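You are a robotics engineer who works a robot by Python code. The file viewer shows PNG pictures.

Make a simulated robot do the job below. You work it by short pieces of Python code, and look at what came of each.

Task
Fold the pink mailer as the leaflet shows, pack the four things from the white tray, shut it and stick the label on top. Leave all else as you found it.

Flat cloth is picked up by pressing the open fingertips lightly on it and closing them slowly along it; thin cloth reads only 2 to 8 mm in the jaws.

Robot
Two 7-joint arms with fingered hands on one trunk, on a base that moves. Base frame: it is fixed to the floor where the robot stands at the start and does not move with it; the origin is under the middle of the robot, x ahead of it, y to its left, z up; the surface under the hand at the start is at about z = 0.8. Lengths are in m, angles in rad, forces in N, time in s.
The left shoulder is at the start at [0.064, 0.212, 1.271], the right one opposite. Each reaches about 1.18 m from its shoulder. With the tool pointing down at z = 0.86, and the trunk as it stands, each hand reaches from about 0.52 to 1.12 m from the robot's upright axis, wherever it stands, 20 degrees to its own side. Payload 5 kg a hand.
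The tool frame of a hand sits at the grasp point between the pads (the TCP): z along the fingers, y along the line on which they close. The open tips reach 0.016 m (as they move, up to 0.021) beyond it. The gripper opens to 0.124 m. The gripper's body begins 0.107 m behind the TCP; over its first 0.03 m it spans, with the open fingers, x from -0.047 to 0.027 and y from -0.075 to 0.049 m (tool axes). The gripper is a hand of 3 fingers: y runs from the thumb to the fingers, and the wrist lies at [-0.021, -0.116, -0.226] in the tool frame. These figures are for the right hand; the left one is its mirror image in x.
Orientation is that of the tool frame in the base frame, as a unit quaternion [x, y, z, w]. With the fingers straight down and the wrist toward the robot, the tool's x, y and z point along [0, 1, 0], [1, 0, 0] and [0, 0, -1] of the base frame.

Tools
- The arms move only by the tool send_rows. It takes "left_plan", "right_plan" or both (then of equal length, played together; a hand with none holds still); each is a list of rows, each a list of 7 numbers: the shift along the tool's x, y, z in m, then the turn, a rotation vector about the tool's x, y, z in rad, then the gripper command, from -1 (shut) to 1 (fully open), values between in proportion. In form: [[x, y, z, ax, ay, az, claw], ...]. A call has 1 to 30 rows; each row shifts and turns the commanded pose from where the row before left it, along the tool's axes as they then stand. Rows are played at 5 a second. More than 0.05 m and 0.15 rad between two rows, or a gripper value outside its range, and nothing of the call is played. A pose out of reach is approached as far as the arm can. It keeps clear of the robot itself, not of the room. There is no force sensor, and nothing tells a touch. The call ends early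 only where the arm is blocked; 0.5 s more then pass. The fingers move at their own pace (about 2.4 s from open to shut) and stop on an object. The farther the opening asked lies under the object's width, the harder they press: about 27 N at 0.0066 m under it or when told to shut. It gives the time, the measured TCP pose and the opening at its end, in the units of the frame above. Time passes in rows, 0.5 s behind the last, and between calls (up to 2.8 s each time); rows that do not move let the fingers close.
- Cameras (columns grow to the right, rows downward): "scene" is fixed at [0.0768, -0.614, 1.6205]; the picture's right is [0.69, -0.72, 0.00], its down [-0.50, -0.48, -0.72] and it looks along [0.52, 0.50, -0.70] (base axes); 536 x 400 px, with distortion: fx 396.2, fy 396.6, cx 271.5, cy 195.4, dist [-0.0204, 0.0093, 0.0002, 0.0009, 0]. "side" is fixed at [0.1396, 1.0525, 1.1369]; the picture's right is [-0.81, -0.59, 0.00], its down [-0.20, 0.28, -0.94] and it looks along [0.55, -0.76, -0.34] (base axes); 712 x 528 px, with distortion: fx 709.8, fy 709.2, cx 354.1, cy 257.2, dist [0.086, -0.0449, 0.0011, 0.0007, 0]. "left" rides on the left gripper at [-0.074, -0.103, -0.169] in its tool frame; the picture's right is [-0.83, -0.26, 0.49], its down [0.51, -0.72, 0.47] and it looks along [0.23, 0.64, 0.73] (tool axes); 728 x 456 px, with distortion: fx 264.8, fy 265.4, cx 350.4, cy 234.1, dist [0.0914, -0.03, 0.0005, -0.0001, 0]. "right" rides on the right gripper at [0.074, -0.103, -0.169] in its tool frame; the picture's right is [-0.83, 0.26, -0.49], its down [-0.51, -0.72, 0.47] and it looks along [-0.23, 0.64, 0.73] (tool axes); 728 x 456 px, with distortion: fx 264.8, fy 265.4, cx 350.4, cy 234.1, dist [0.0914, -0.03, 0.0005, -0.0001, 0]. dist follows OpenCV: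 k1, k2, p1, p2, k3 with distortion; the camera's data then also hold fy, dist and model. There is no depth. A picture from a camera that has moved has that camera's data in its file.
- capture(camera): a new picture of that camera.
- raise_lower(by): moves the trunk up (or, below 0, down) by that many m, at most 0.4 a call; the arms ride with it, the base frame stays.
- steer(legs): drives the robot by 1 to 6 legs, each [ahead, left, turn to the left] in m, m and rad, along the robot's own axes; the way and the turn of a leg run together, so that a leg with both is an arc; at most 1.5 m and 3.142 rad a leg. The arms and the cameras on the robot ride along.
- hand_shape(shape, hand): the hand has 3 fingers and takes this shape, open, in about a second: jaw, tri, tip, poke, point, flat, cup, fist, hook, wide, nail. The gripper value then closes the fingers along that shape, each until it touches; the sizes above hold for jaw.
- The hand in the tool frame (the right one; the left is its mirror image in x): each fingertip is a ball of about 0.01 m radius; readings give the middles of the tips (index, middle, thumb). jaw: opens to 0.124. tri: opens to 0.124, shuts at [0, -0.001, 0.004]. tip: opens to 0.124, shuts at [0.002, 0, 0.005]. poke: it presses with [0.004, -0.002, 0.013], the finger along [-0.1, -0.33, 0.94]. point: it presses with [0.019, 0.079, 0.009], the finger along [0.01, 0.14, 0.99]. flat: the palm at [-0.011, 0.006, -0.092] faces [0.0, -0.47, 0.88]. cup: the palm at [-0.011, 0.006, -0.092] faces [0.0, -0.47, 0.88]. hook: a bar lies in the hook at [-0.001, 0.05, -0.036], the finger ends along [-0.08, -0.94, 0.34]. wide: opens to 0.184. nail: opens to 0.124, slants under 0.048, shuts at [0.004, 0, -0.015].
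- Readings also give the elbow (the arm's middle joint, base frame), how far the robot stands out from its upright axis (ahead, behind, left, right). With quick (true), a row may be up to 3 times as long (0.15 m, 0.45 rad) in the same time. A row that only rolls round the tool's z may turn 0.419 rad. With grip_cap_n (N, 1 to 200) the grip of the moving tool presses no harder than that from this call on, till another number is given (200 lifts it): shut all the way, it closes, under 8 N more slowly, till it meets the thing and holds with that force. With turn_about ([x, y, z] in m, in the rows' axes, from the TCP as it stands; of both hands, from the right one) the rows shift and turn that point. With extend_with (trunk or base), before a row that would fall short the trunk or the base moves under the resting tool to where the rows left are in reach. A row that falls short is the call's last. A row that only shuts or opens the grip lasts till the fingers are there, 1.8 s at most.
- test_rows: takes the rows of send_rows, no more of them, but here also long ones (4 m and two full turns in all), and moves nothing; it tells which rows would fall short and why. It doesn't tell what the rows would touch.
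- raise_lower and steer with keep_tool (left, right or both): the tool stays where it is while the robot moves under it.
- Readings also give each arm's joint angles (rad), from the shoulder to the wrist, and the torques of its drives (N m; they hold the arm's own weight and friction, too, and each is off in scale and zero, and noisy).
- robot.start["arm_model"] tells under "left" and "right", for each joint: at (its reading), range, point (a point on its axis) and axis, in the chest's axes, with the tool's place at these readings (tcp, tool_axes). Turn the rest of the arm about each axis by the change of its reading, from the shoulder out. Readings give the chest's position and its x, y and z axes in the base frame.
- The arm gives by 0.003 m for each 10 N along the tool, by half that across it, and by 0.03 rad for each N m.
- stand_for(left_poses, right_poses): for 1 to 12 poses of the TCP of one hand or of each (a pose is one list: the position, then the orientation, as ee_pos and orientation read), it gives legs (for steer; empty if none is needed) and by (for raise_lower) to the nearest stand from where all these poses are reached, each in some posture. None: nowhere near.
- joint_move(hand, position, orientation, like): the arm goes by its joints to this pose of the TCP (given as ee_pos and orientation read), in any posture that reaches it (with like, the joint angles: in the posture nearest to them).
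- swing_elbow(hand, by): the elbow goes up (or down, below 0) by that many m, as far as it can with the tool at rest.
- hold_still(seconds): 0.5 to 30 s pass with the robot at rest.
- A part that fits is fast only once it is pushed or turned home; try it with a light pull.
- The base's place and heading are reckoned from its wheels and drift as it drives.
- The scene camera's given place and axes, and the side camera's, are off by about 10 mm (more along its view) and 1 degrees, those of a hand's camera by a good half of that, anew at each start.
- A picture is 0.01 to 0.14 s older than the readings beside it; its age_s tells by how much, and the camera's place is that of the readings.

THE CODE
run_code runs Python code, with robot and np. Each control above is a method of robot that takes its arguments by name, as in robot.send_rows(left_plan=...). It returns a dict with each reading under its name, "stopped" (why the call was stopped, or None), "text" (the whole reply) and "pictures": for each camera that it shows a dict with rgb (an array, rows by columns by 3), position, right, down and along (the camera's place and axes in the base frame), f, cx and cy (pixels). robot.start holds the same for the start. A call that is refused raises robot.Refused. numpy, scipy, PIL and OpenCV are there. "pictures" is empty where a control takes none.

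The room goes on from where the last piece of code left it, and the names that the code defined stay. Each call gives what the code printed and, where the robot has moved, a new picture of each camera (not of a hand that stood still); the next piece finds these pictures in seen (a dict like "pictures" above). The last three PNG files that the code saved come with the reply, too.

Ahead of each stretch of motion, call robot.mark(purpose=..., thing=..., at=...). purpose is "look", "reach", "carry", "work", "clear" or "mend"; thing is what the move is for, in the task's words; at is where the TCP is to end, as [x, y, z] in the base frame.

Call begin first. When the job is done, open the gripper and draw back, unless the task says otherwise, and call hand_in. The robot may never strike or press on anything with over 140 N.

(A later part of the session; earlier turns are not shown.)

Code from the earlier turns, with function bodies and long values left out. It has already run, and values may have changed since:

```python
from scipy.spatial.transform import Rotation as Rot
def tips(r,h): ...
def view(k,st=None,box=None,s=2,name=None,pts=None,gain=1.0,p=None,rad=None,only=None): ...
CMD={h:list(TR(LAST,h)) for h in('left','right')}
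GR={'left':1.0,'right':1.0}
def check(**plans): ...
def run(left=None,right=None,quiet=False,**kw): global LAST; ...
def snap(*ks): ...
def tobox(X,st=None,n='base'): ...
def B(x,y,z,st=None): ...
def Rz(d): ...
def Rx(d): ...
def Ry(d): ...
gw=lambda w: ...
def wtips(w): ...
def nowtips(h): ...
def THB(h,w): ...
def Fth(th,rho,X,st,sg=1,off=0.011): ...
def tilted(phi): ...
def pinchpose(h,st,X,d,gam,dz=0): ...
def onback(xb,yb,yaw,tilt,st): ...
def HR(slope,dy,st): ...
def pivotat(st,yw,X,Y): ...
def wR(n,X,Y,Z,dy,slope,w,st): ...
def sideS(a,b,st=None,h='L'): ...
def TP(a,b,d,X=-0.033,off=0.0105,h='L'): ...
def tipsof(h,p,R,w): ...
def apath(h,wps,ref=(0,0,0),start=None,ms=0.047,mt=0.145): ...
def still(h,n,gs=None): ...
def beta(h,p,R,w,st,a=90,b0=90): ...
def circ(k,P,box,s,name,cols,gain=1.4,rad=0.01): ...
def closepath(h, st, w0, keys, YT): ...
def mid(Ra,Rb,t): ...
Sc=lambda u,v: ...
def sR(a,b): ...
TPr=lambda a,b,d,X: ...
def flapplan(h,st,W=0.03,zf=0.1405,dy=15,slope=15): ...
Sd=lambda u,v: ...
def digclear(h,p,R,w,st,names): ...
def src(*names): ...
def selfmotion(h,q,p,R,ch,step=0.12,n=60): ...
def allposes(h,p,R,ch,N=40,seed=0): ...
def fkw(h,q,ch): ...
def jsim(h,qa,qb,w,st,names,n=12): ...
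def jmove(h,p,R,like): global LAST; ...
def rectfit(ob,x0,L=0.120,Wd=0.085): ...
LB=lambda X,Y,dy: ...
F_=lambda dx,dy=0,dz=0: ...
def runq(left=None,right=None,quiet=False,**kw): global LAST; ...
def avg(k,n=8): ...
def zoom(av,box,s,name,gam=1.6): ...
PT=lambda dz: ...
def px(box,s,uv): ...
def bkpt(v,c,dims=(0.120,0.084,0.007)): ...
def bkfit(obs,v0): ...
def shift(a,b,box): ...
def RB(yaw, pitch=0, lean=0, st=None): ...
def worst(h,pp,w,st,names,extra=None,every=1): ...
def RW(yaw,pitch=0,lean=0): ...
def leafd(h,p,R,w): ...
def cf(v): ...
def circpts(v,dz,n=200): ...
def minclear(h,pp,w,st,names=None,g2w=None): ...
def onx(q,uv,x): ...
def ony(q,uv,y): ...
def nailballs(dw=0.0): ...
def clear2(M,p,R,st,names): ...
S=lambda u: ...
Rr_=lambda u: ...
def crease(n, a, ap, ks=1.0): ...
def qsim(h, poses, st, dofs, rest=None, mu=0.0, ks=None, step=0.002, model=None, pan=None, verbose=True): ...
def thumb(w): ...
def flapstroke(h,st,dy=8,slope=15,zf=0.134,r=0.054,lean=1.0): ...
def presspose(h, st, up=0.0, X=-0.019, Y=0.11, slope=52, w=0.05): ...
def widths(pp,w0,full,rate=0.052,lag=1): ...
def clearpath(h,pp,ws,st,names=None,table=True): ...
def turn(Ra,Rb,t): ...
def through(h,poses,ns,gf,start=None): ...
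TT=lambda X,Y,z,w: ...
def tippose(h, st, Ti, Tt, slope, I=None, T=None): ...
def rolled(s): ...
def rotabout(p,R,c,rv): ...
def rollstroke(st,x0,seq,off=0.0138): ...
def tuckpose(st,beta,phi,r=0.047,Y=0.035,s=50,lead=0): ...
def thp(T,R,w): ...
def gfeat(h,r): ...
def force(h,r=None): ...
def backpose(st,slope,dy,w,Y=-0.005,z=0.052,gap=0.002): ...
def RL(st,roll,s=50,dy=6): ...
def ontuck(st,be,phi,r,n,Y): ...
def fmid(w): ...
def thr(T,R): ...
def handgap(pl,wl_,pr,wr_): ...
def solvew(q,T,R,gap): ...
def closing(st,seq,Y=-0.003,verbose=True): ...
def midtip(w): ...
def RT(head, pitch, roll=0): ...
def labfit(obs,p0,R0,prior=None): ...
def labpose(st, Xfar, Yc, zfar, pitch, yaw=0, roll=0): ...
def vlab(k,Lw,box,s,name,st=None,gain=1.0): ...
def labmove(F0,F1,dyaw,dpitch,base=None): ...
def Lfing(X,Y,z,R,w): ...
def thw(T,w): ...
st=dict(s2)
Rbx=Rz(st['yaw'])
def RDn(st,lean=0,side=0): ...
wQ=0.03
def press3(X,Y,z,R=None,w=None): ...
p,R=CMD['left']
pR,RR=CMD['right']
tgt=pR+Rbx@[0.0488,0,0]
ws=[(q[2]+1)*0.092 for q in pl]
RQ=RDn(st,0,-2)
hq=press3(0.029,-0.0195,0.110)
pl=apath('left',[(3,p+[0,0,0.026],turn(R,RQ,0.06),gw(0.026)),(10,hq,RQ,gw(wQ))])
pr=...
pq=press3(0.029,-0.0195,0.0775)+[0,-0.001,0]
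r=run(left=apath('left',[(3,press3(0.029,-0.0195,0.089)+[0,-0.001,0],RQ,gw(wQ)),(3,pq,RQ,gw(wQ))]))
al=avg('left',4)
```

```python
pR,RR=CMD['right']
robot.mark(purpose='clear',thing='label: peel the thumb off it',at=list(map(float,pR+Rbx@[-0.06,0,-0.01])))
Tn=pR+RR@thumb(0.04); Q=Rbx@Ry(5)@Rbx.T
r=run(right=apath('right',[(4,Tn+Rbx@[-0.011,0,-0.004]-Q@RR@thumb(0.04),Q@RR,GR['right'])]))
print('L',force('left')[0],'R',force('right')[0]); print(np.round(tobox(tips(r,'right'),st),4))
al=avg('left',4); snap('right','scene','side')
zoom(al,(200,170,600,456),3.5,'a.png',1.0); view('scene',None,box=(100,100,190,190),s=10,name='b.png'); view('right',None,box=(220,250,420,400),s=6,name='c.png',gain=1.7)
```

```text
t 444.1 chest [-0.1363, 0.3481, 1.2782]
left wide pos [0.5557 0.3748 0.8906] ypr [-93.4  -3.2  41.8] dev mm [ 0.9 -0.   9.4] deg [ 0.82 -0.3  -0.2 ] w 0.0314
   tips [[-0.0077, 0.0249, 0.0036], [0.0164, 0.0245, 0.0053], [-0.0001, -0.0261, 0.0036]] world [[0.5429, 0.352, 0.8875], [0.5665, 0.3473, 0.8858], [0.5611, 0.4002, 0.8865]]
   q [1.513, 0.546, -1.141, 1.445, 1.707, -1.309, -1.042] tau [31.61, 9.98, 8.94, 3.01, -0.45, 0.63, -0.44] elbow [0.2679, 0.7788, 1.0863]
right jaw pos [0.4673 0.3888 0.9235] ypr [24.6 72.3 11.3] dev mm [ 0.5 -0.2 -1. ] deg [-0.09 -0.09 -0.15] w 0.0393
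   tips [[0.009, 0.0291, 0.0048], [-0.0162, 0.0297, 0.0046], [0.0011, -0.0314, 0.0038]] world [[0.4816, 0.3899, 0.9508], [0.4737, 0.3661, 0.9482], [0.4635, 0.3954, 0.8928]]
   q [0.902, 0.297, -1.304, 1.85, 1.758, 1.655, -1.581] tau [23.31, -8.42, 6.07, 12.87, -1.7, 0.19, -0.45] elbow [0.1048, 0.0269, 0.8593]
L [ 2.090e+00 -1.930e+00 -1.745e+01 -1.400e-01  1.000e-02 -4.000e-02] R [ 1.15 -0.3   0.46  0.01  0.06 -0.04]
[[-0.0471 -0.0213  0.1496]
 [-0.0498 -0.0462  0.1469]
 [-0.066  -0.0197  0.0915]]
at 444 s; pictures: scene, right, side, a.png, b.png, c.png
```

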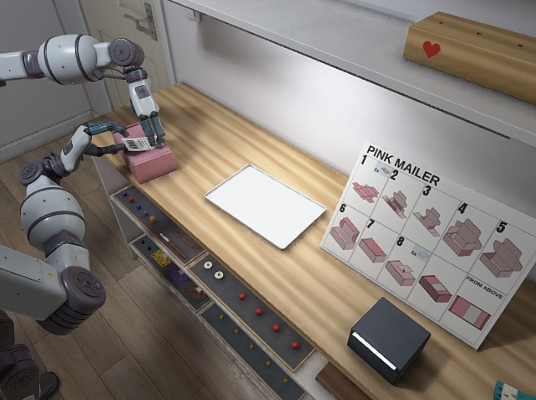

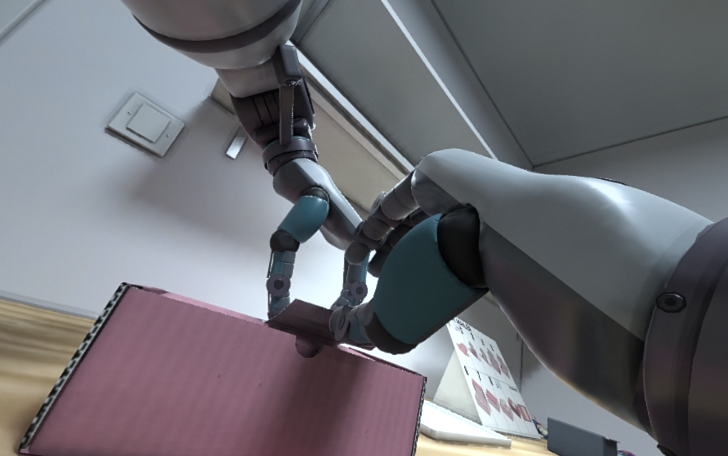

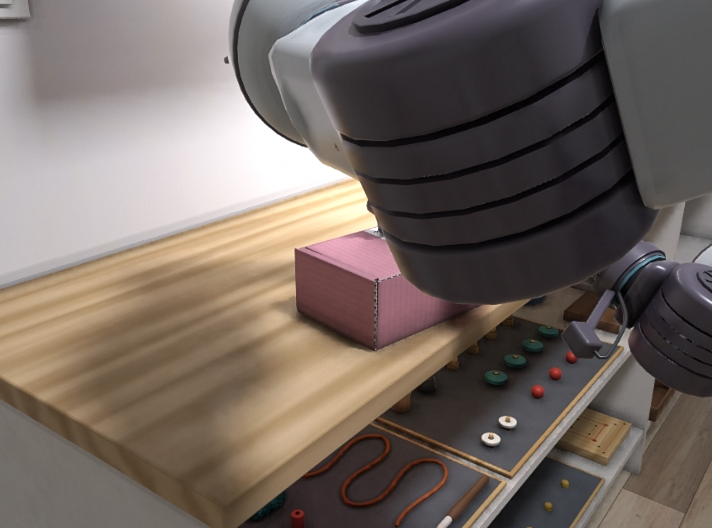

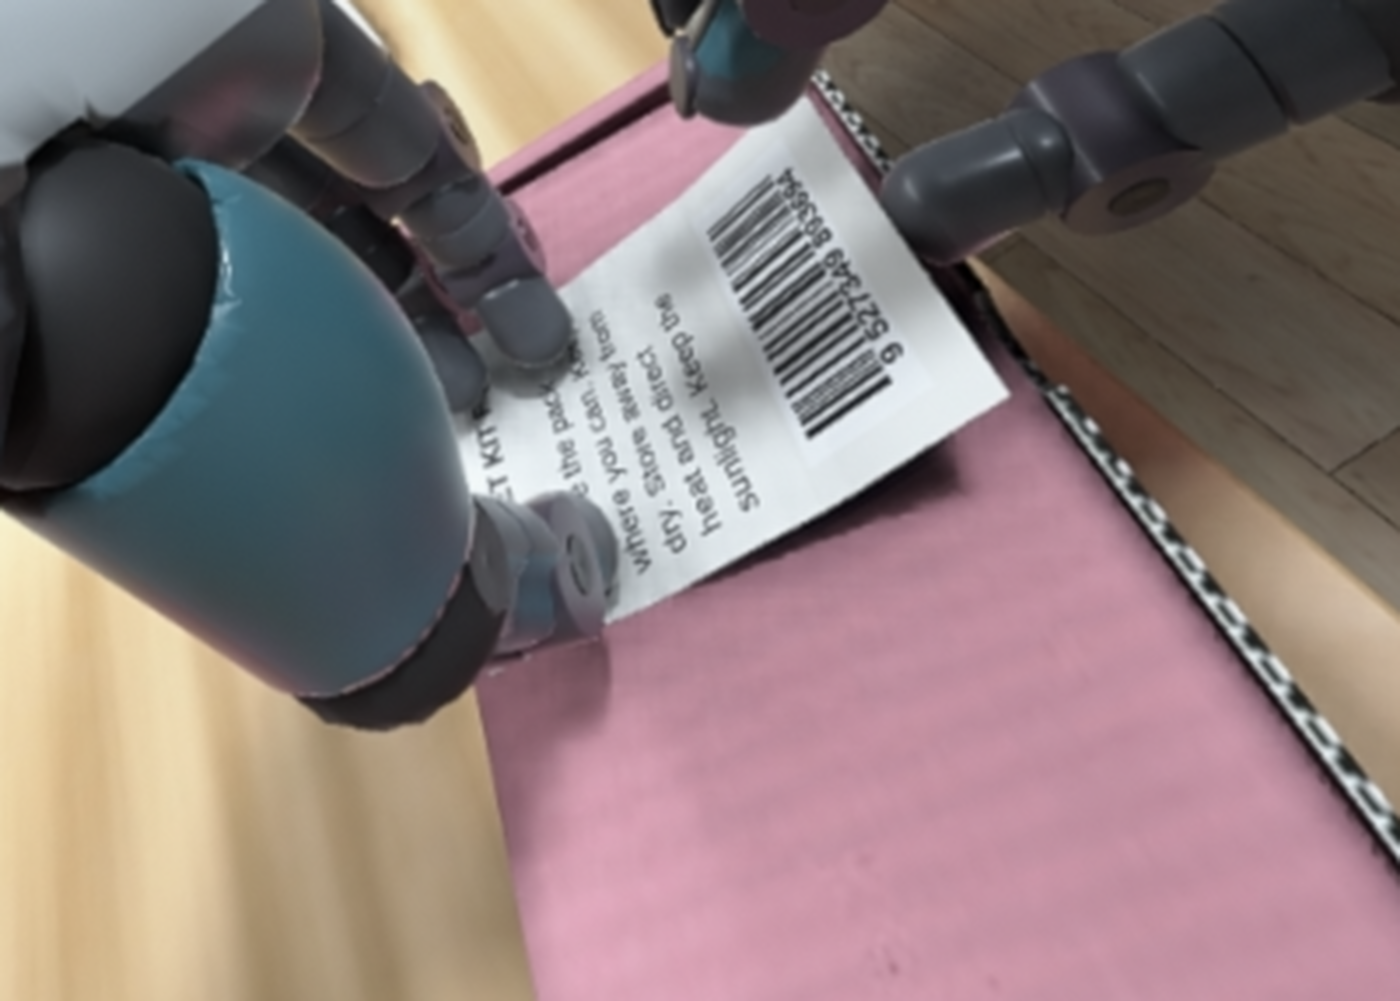

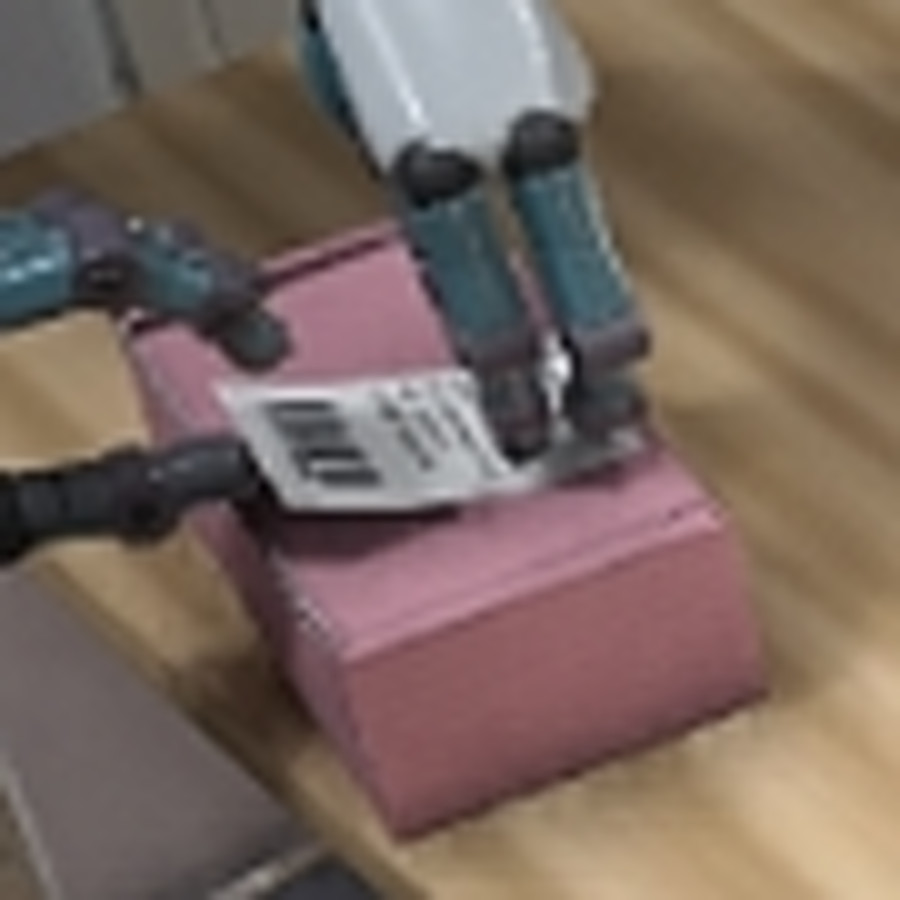

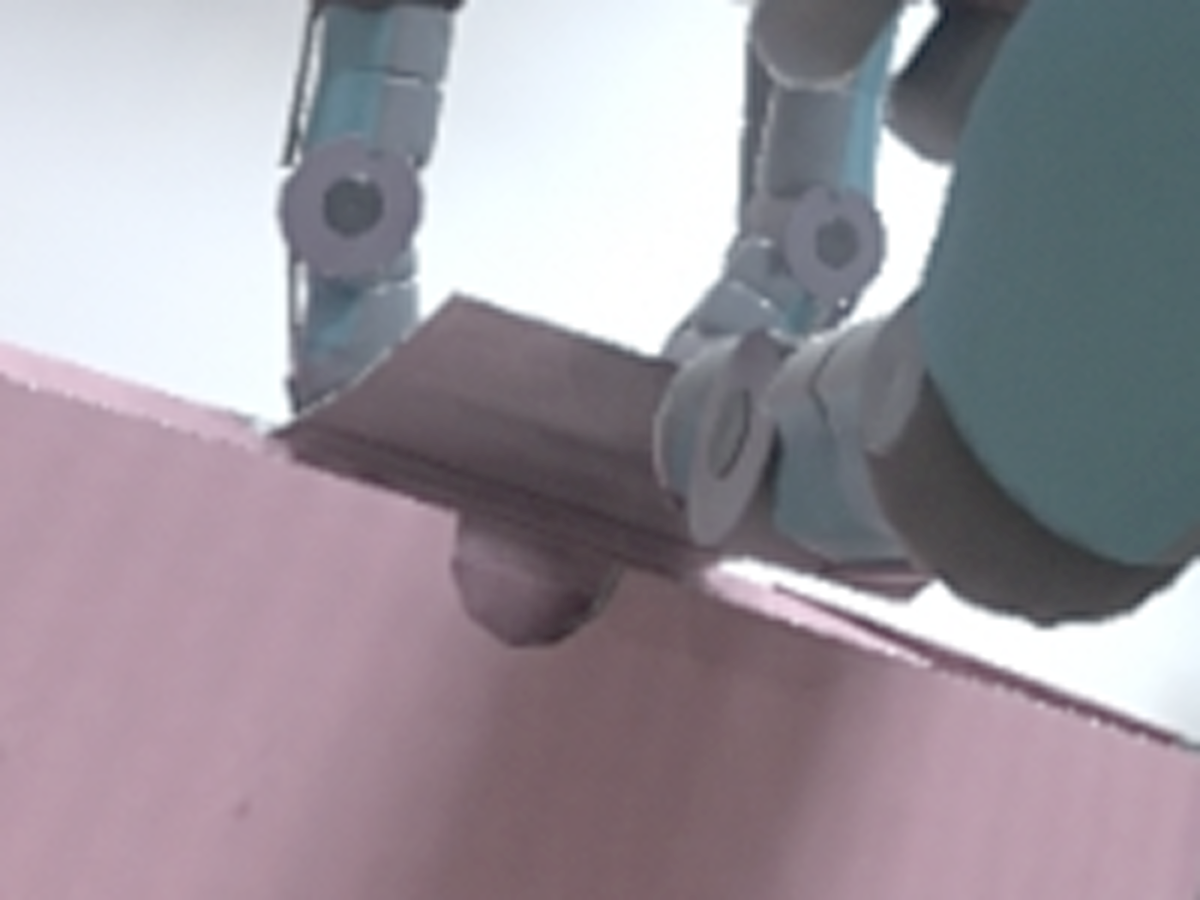

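```python
av=avg('side',6); zoom(av,(250,130,560,360),3,'a_side.png',1.3)
av=avg('right',6); zoom(av,(120,40,620,400),2,'a_right.png',1.3)
av=avg('left',6); zoom(av,(120,40,620,400),2,'a_left.png',1.3)
print(tobox(nowtips('right'),st), tobox(nowtips('left'),st), force('left')[0], force('right')[0])
```

```text
[[-0.04693051 -0.02013481  0.14975   ]
 [-0.04875079 -0.04506845  0.14675   ]
 [-0.06578776 -0.01803621  0.09175   ]] [[ 0.01948608 -0.04375337  0.07675   ]
 [ 0.04400101 -0.04361798  0.07575   ]
 [ 0.0282252   0.00618287  0.07675   ]] [ 2.090e+00 -1.930e+00 -1.745e+01 -1.400e-01  1.000e-02 -4.000e-02] [ 1.15 -0.3   0.46  0.01  0.06 -0.04]
at 444 s; pictures: scene, side, a_side.png, a_right.png, a_left.png
```

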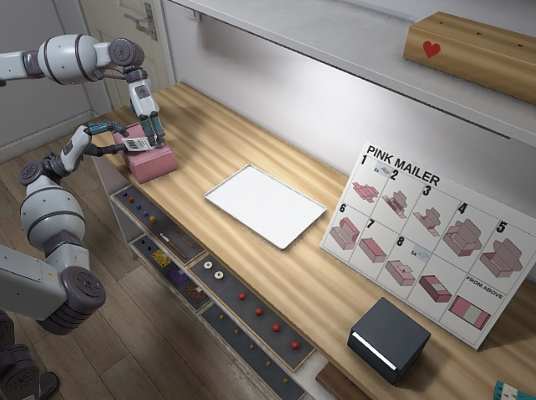

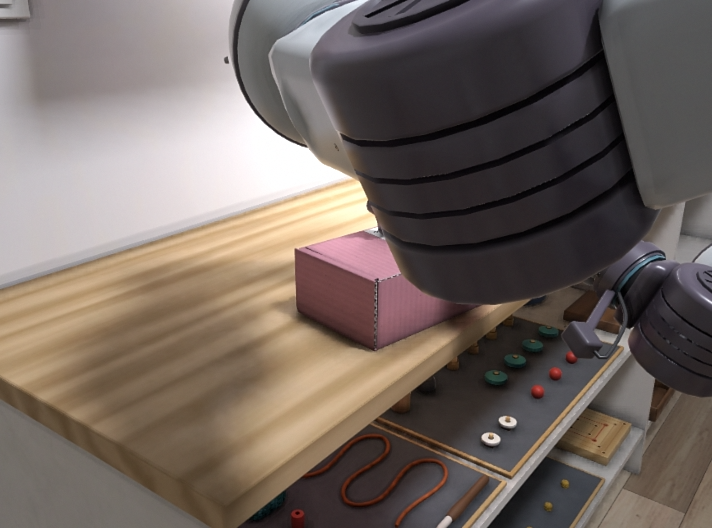

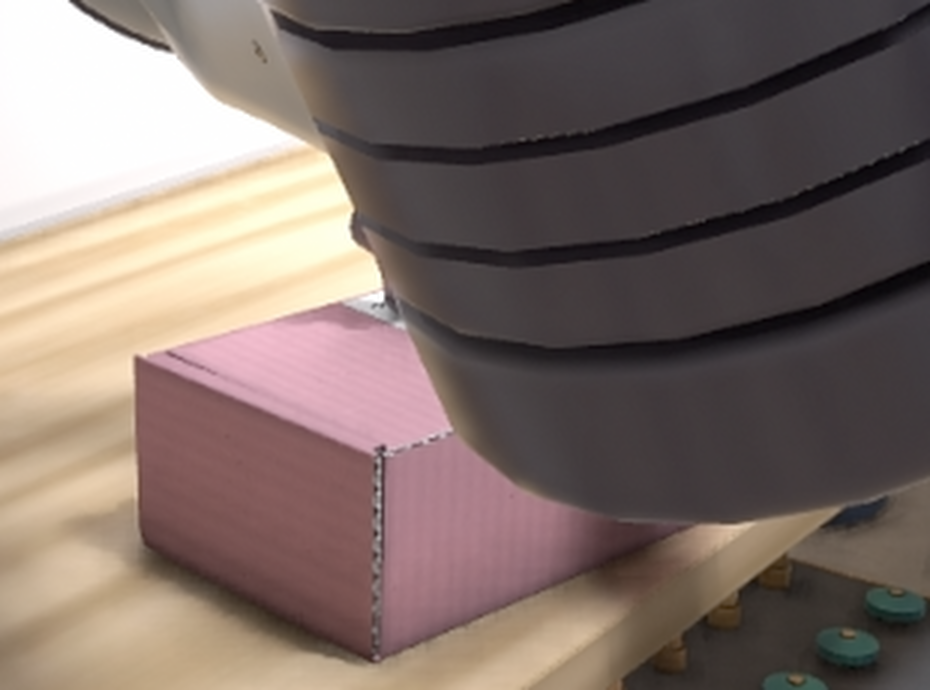

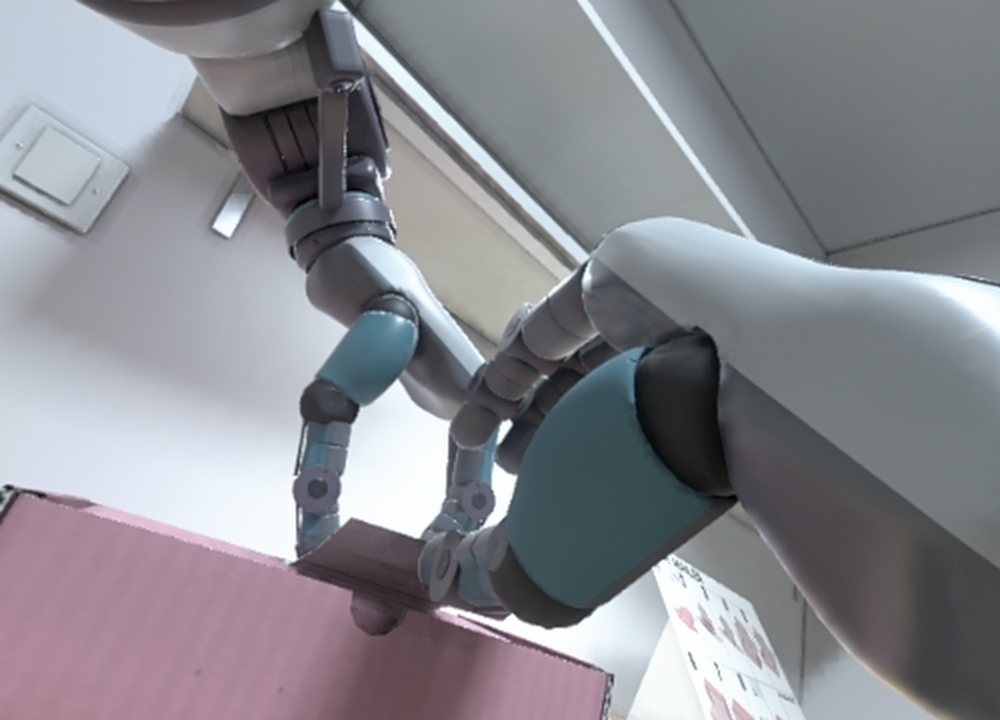

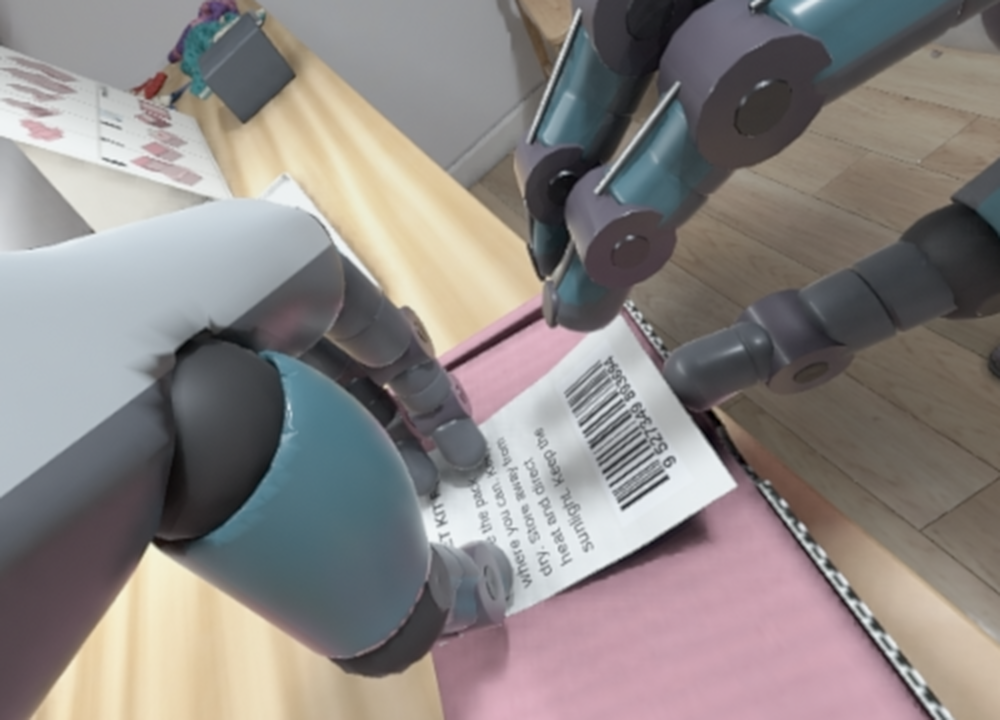

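```python
pR,RR=CMD['right']
p1=pR+Rbx@np.array([-0.04,0,0.0])
robot.mark(purpose='clear',thing='label',at=p1.tolist())
pl=apath('right',[(2,pR+Rbx@np.array([-0.012,0,0]),RR,GR['right']),(3,p1,RR,GR['right'])])
check(right=pl)
r=run(right=pl)
av=avg('left',4); zoom(av,(120,40,620,400),2,'a_left.png',1.3)
av=avg('right',4); zoom(av,(120,40,620,400),2,'a_right.png',1.3)
print(force('left')[0], force('right')[0])
```

```text
right rows 5 max step 0.011 turn 0.000 ik err 0.0000 margin 0.40 elbow [0.01 0.06 0.82] q [ 0.68  0.23 -1.14  1.91  1.58  1.49 -1.64]
every row is in reach
right fingertips at the last pose, as now bent (base frame): [[0.443, 0.4, 0.951], [0.435, 0.376, 0.948], [0.425, 0.405, 0.893]]
t 445.6 chest [-0.1365, 0.348, 1.2784]
left wide pos [0.5554 0.3747 0.891 ] ypr [-93.5  -3.2  41.7] dev mm [ 0.6 -0.1  9.8] deg [ 0.83 -0.19 -0.2 ] w 0.0301
   tips [[-0.0077, 0.0249, 0.0036], [0.0164, 0.0245, 0.0053], [0.0002, -0.0254, 0.0042]] world [[0.5426, 0.3519, 0.8879], [0.5662, 0.3472, 0.8862], [0.561, 0.3994, 0.8863]]
   q [1.513, 0.546, -1.141, 1.445, 1.707, -1.309, -1.04] tau [31.64, 10.84, 8.43, 2.28, -0.71, 0.6, -0.41] elbow [0.2738, 0.7788, 1.0862]
right jaw pos [0.4278 0.3989 0.9243] ypr [24.6 72.3 11.3] dev mm [ 0.2  1.5 -0.2] deg [-0.09 -0.09 -0.15] w 0.0393
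   tips [[0.009, 0.0291, 0.0048], [-0.0162, 0.0297, 0.0046], [0.0011, -0.0314, 0.0038]] world [[0.4421, 0.4, 0.9516], [0.4342, 0.3762, 0.949], [0.424, 0.4055, 0.8936]]
   q [0.862, 0.291, -1.335, 1.899, 1.703, 1.691, -1.62] tau [19.51, -9.41, 4.7, 13.04, -1.73, 0.23, -0.39] elbow [0.0876, 0.0301, 0.848]
[  2.7   -1.22 -18.26  -0.14   0.05   0.  ] [-1.01 -0.13 -0.18  0.04  0.   -0.04]
at 446 s; pictures: scene, right, side, a_left.png, a_right.png
```

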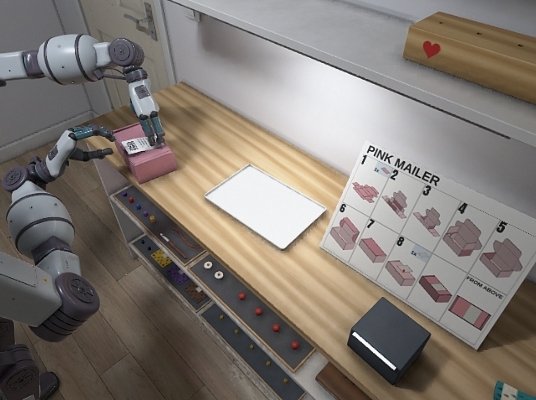

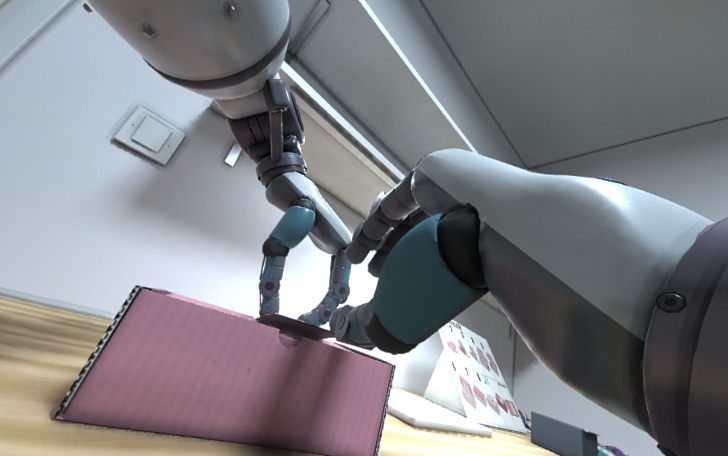

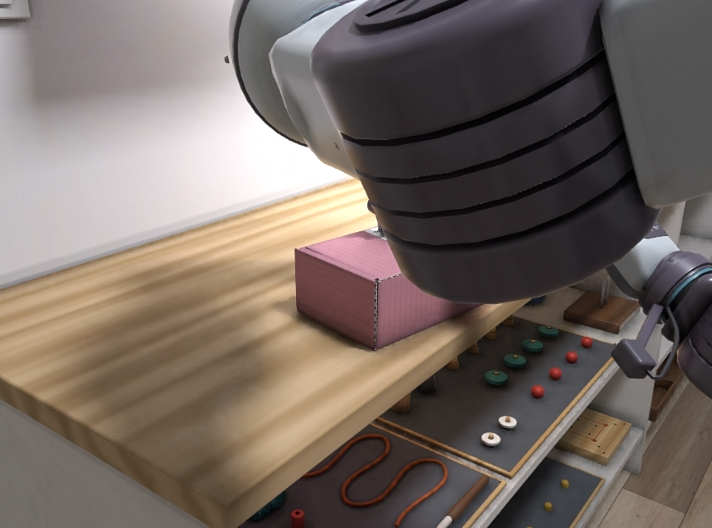

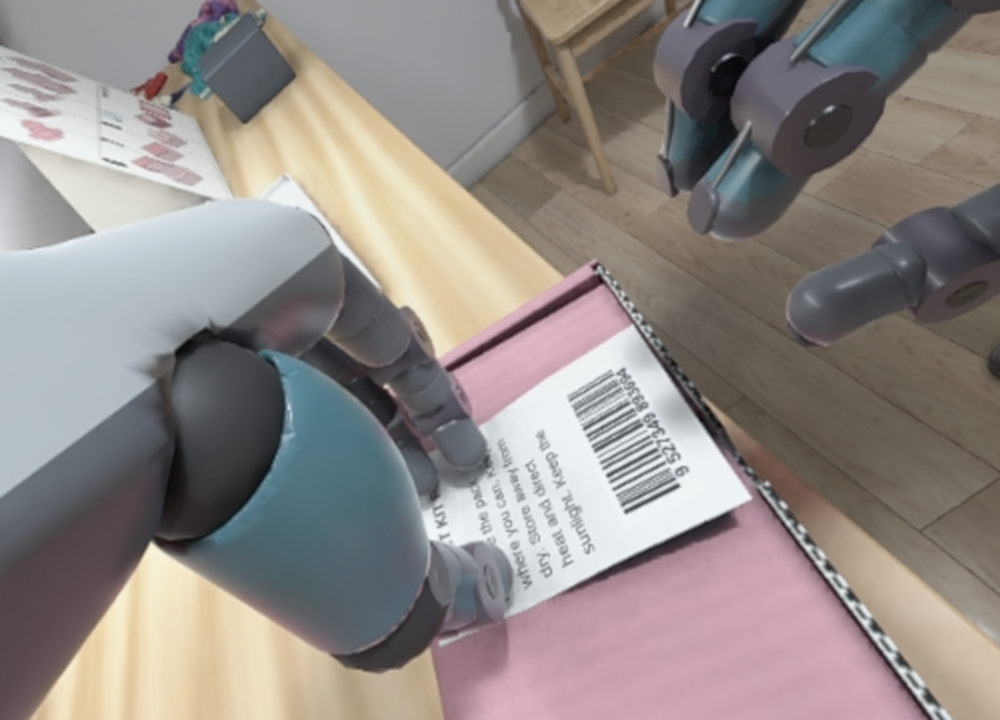

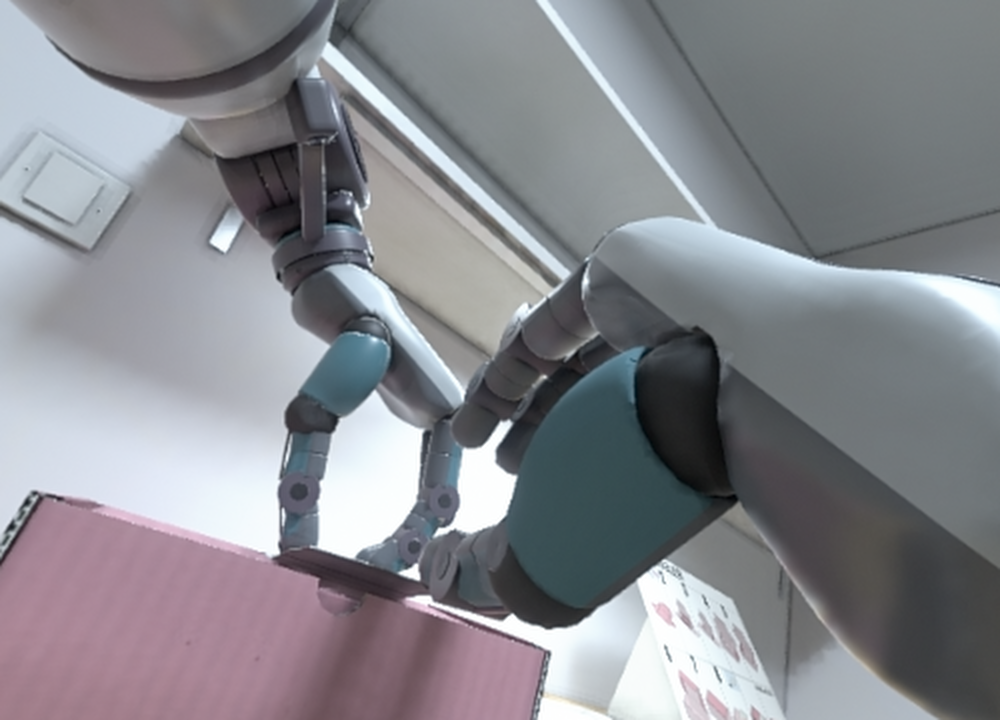

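```python
pR,RR=CMD['right']
pR2=pR+np.array([-0.07,-0.06,0.03])
plR=apath('right',[(8,pR2,RR,1.0)])
gL=GR['left']
plL=apath('left',[(2,press3(0.029,-0.0195,0.096),RQ,gL),(1,press3(0.016,-0.0195,0.101),RQ,gL),(1,press3(0.002,-0.0195,0.099),RQ,gL),(1,press3(-0.002,-0.0195,0.092),RQ,gL),(3,press3(-0.002,-0.0195,0.0775),RQ,gL),(2,press3(-0.002,-0.0195,0.0775),RQ,gL)])
check(left=plL,right=plR)
```

```text
left rows 10 max step 0.014 turn 0.000 ik err 0.0000 margin 0.69 elbow [0.25 0.8  1.08] q [ 1.47  0.6  -1.14  1.54  1.71 -1.28 -1.01]
right rows 10 max step 0.016 turn 0.000 ik err 0.0000 margin 0.37 elbow [-0.09  0.02  0.81] q [ 0.45  0.31 -1.02  2.14  1.47  1.37 -1.7 ]
every row is in reach
left fingertips at the last pose, as now bent (base frame): [[0.512, 0.361, 0.878], [0.535, 0.356, 0.877], [0.53, 0.407, 0.877]]
right fingertips at the last pose, as now bent (base frame): [[0.373, 0.34, 0.981], [0.366, 0.316, 0.978], [0.355, 0.345, 0.923]]
at 446 s; pictures: scene, side
```

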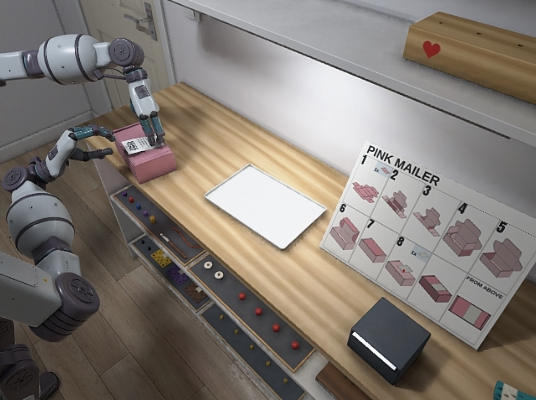

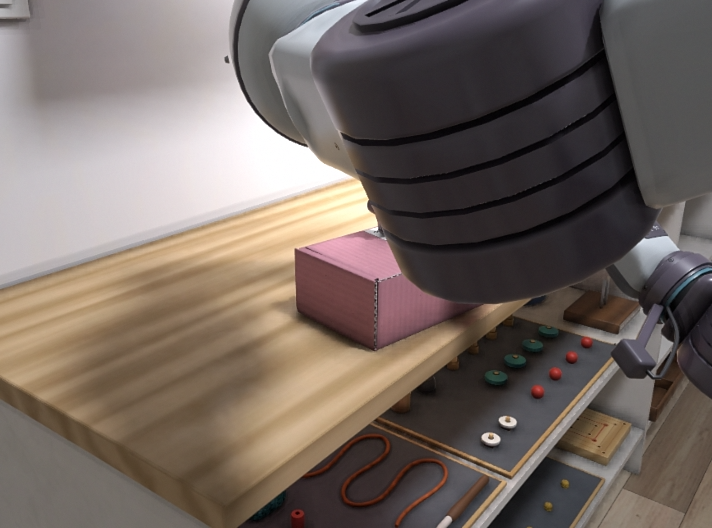

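```python
robot.mark(purpose='work',thing='label',at=press3(-0.002,-0.0195,0.0775).tolist())
r=run(left=plL,right=plR)
av=avg('left',4); zoom(av,(120,40,620,400),2,'a_left.png',1.3)
av=avg('right',4); zoom(av,(120,200,520,456),2.5,'a_right.png',1.3)
print(force('left')[0], force('right')[0])
```

```text
t 448.0 chest [-0.1362, 0.3481, 1.2786]
left wide pos [0.5247 0.3837 0.8899] ypr [-93.4  -3.4  41.8] dev mm [0.2 1.4 8.7] deg [ 0.93 -0.31 -0.09] w 0.0306
   tips [[-0.0077, 0.0249, 0.0036], [0.0164, 0.0245, 0.0053], [-0.0009, -0.0247, 0.003]] world [[0.5119, 0.3609, 0.8867], [0.5356, 0.3562, 0.8851], [0.529, 0.408, 0.8865]]
   q [1.487, 0.604, -1.145, 1.55, 1.7, -1.286, -0.998] tau [30.21, 10.17, 7.75, 3.58, 0.02, 0.28, -0.13] elbow [0.2547, 0.8011, 1.0828]
right jaw pos [0.3567 0.3374 0.9529] ypr [24.6 72.3 11.3] dev mm [-0.9  0.  -1.6] deg [-0.09 -0.09 -0.15] w 0.1121
   tips [[0.0079, 0.0663, 0.0045], [-0.0161, 0.0659, 0.0048], [0.0001, -0.0667, 0.0028]] world [[0.3794, 0.3297, 1.0154], [0.3722, 0.3071, 1.0118], [0.3431, 0.3508, 0.8889]]
   q [0.747, 0.424, -1.321, 2.136, 1.618, 1.691, -1.705] tau [15.7, -4.79, 3.82, 12.98, -1.77, 0.0, -0.39] elbow [0.0337, -0.0291, 0.8431]
[ -0.26  -2.59 -17.63  -0.08   0.07   0.06] [ 0.53 -0.15  0.16  0.01 -0.04 -0.07]
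at 448 s; pictures: scene, right, left, side, a_left.png, a_right.png
```

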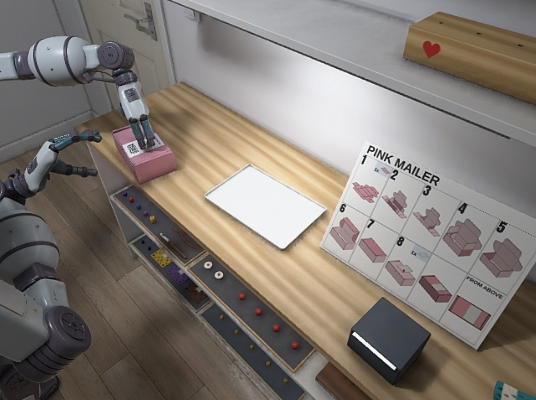

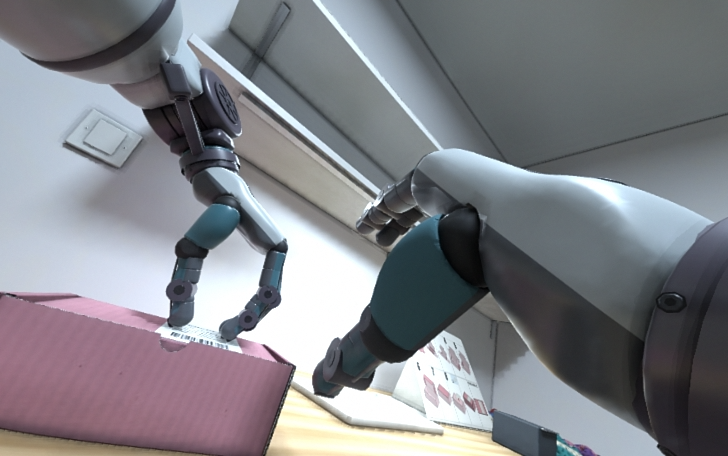

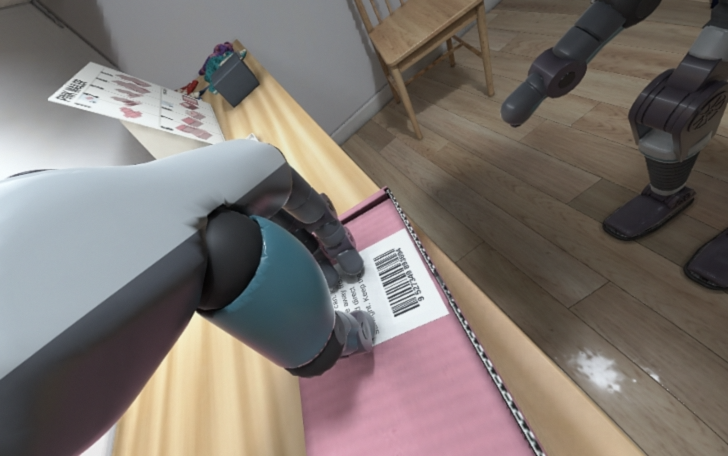

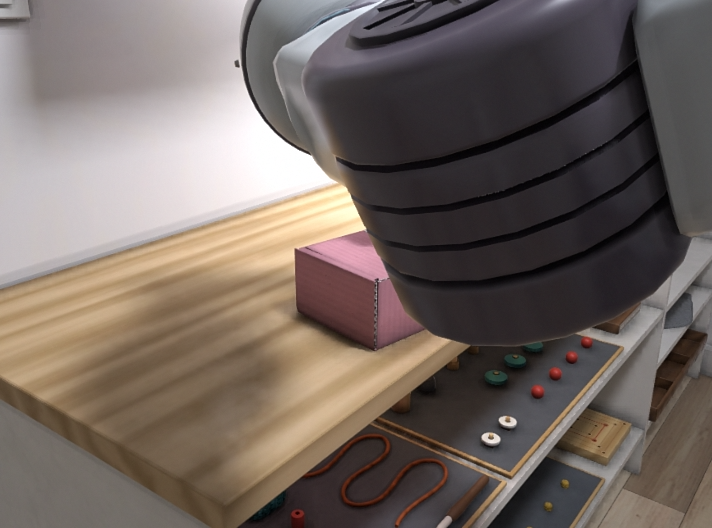

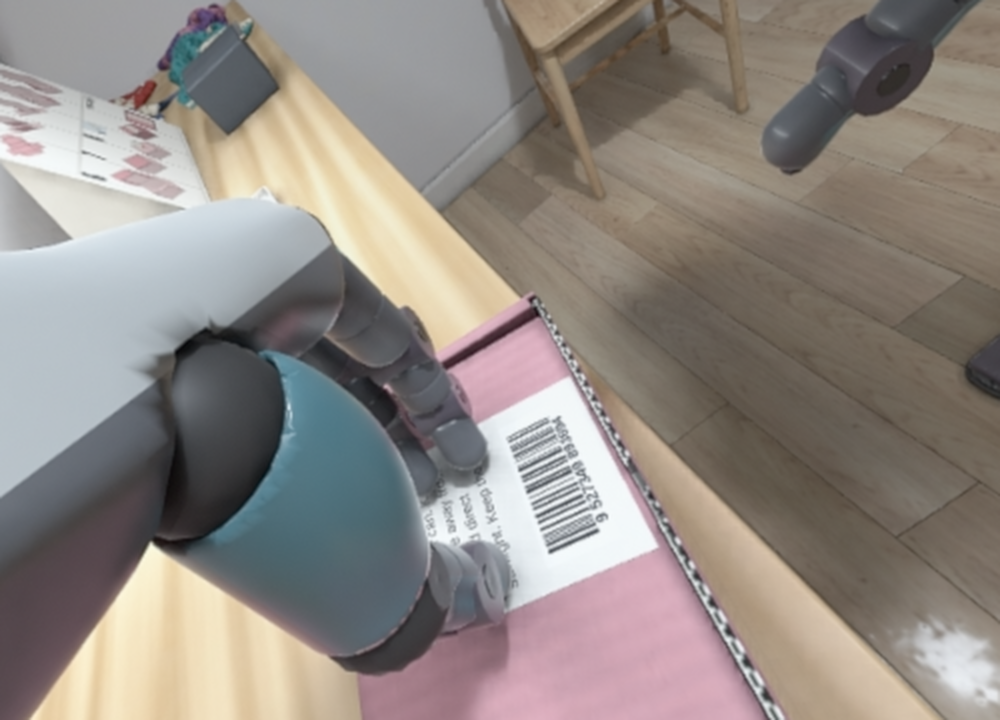

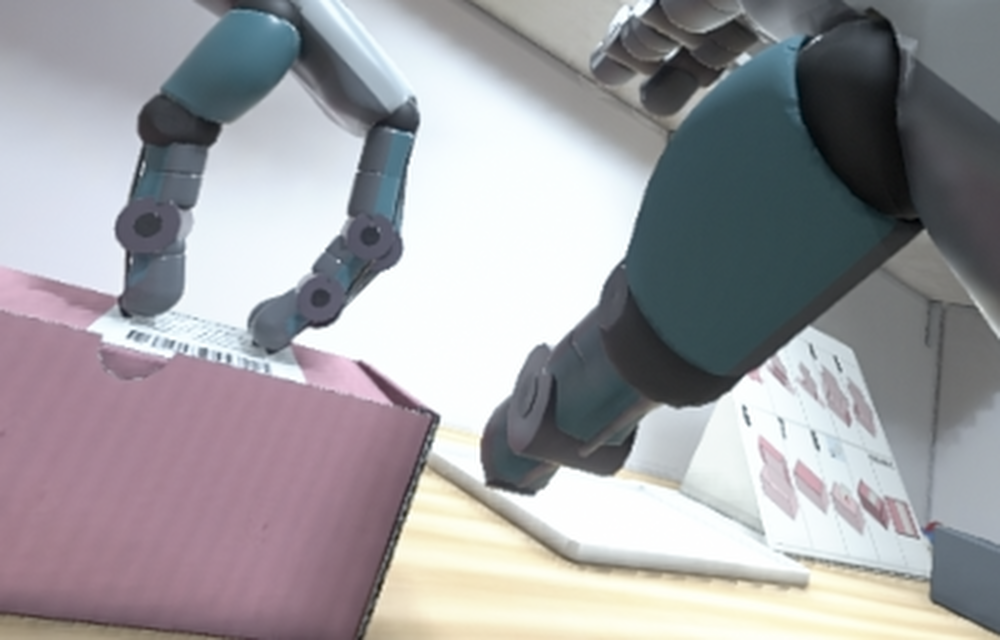

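```python
gL=GR['left']
plL=apath('left',[(2,press3(-0.002,-0.0195,0.094),RQ,gL),(1,press3(-0.016,-0.0195,0.098),RQ,gL),(1,press3(-0.032,-0.0195,0.096),RQ,gL),(1,press3(-0.036,-0.0195,0.089),RQ,gL),(3,press3(-0.036,-0.0195,0.076),RQ,gL),(2,press3(-0.036,-0.0195,0.076),RQ,gL)])
check(left=plL)
robot.mark(purpose='work',thing='label',at=press3(-0.036,-0.0195,0.076).tolist())
r=run(left=plL)
av=avg('left',4); zoom(av,(220,140,560,400),3,'a_left.png',1.3)
av=avg('right',4); zoom(av,(0,230,360,456),2.8,'a_right.png',1.3)
print(force('left')[0], force('right')[0])
```

```text
left rows 10 max step 0.016 turn 0.000 ik err 0.0000 margin 0.72 elbow [0.23 0.82 1.07] q [ 1.44  0.66 -1.14  1.65  1.7  -1.25 -0.97]
every row is in reach
left fingertips at the last pose, as now bent (base frame): [[0.479, 0.368, 0.877], [0.502, 0.363, 0.876], [0.497, 0.415, 0.876]]
t 450.2 chest [-0.1366, 0.3485, 1.2792]
left wide pos [0.4918 0.3905 0.8896] ypr [-93.6  -3.2  41.8] dev mm [0.6 1.  9.9] deg [ 0.81 -0.3  -0.32] w 0.0299
   tips [[-0.0077, 0.0249, 0.0036], [0.0164, 0.0245, 0.0053], [-0.0001, -0.0245, 0.0031]] world [[0.4789, 0.3678, 0.8865], [0.5025, 0.3629, 0.8848], [0.497, 0.4144, 0.886]]
   q [1.457, 0.66, -1.147, 1.656, 1.691, -1.262, -0.955] tau [28.26, 10.7, 8.48, 3.93, -0.11, 0.34, -0.2] elbow [0.2347, 0.826, 1.0834]
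right jaw pos [0.3569 0.3375 0.9524] ypr [24.6 72.3 11.3] dev mm [-0.7  0.1 -2.1] deg [-0.09 -0.09 -0.15] w 0.123
   tips [[0.0082, 0.0692, 0.0038], [-0.0166, 0.0716, 0.005], [-0.0005, -0.0717, 0.002]] world [[0.3798, 0.3297, 1.0179], [0.3738, 0.3055, 1.0166], [0.3411, 0.3516, 0.8839]]
   q [0.745, 0.424, -1.321, 2.133, 1.618, 1.691, -1.702] tau [15.95, -3.98, 3.75, 13.12, -1.72, -0.17, -0.4] elbow [0.0315, -0.0303, 0.8487]
[-1.000e-02 -2.880e+00 -1.752e+01 -4.000e-02  0.000e+00  3.000e-02] [ 1.03  0.03  0.18 -0.03 -0.03 -0.01]
at 450 s; pictures: scene, right, left, side, a_left.png, a_right.png
```

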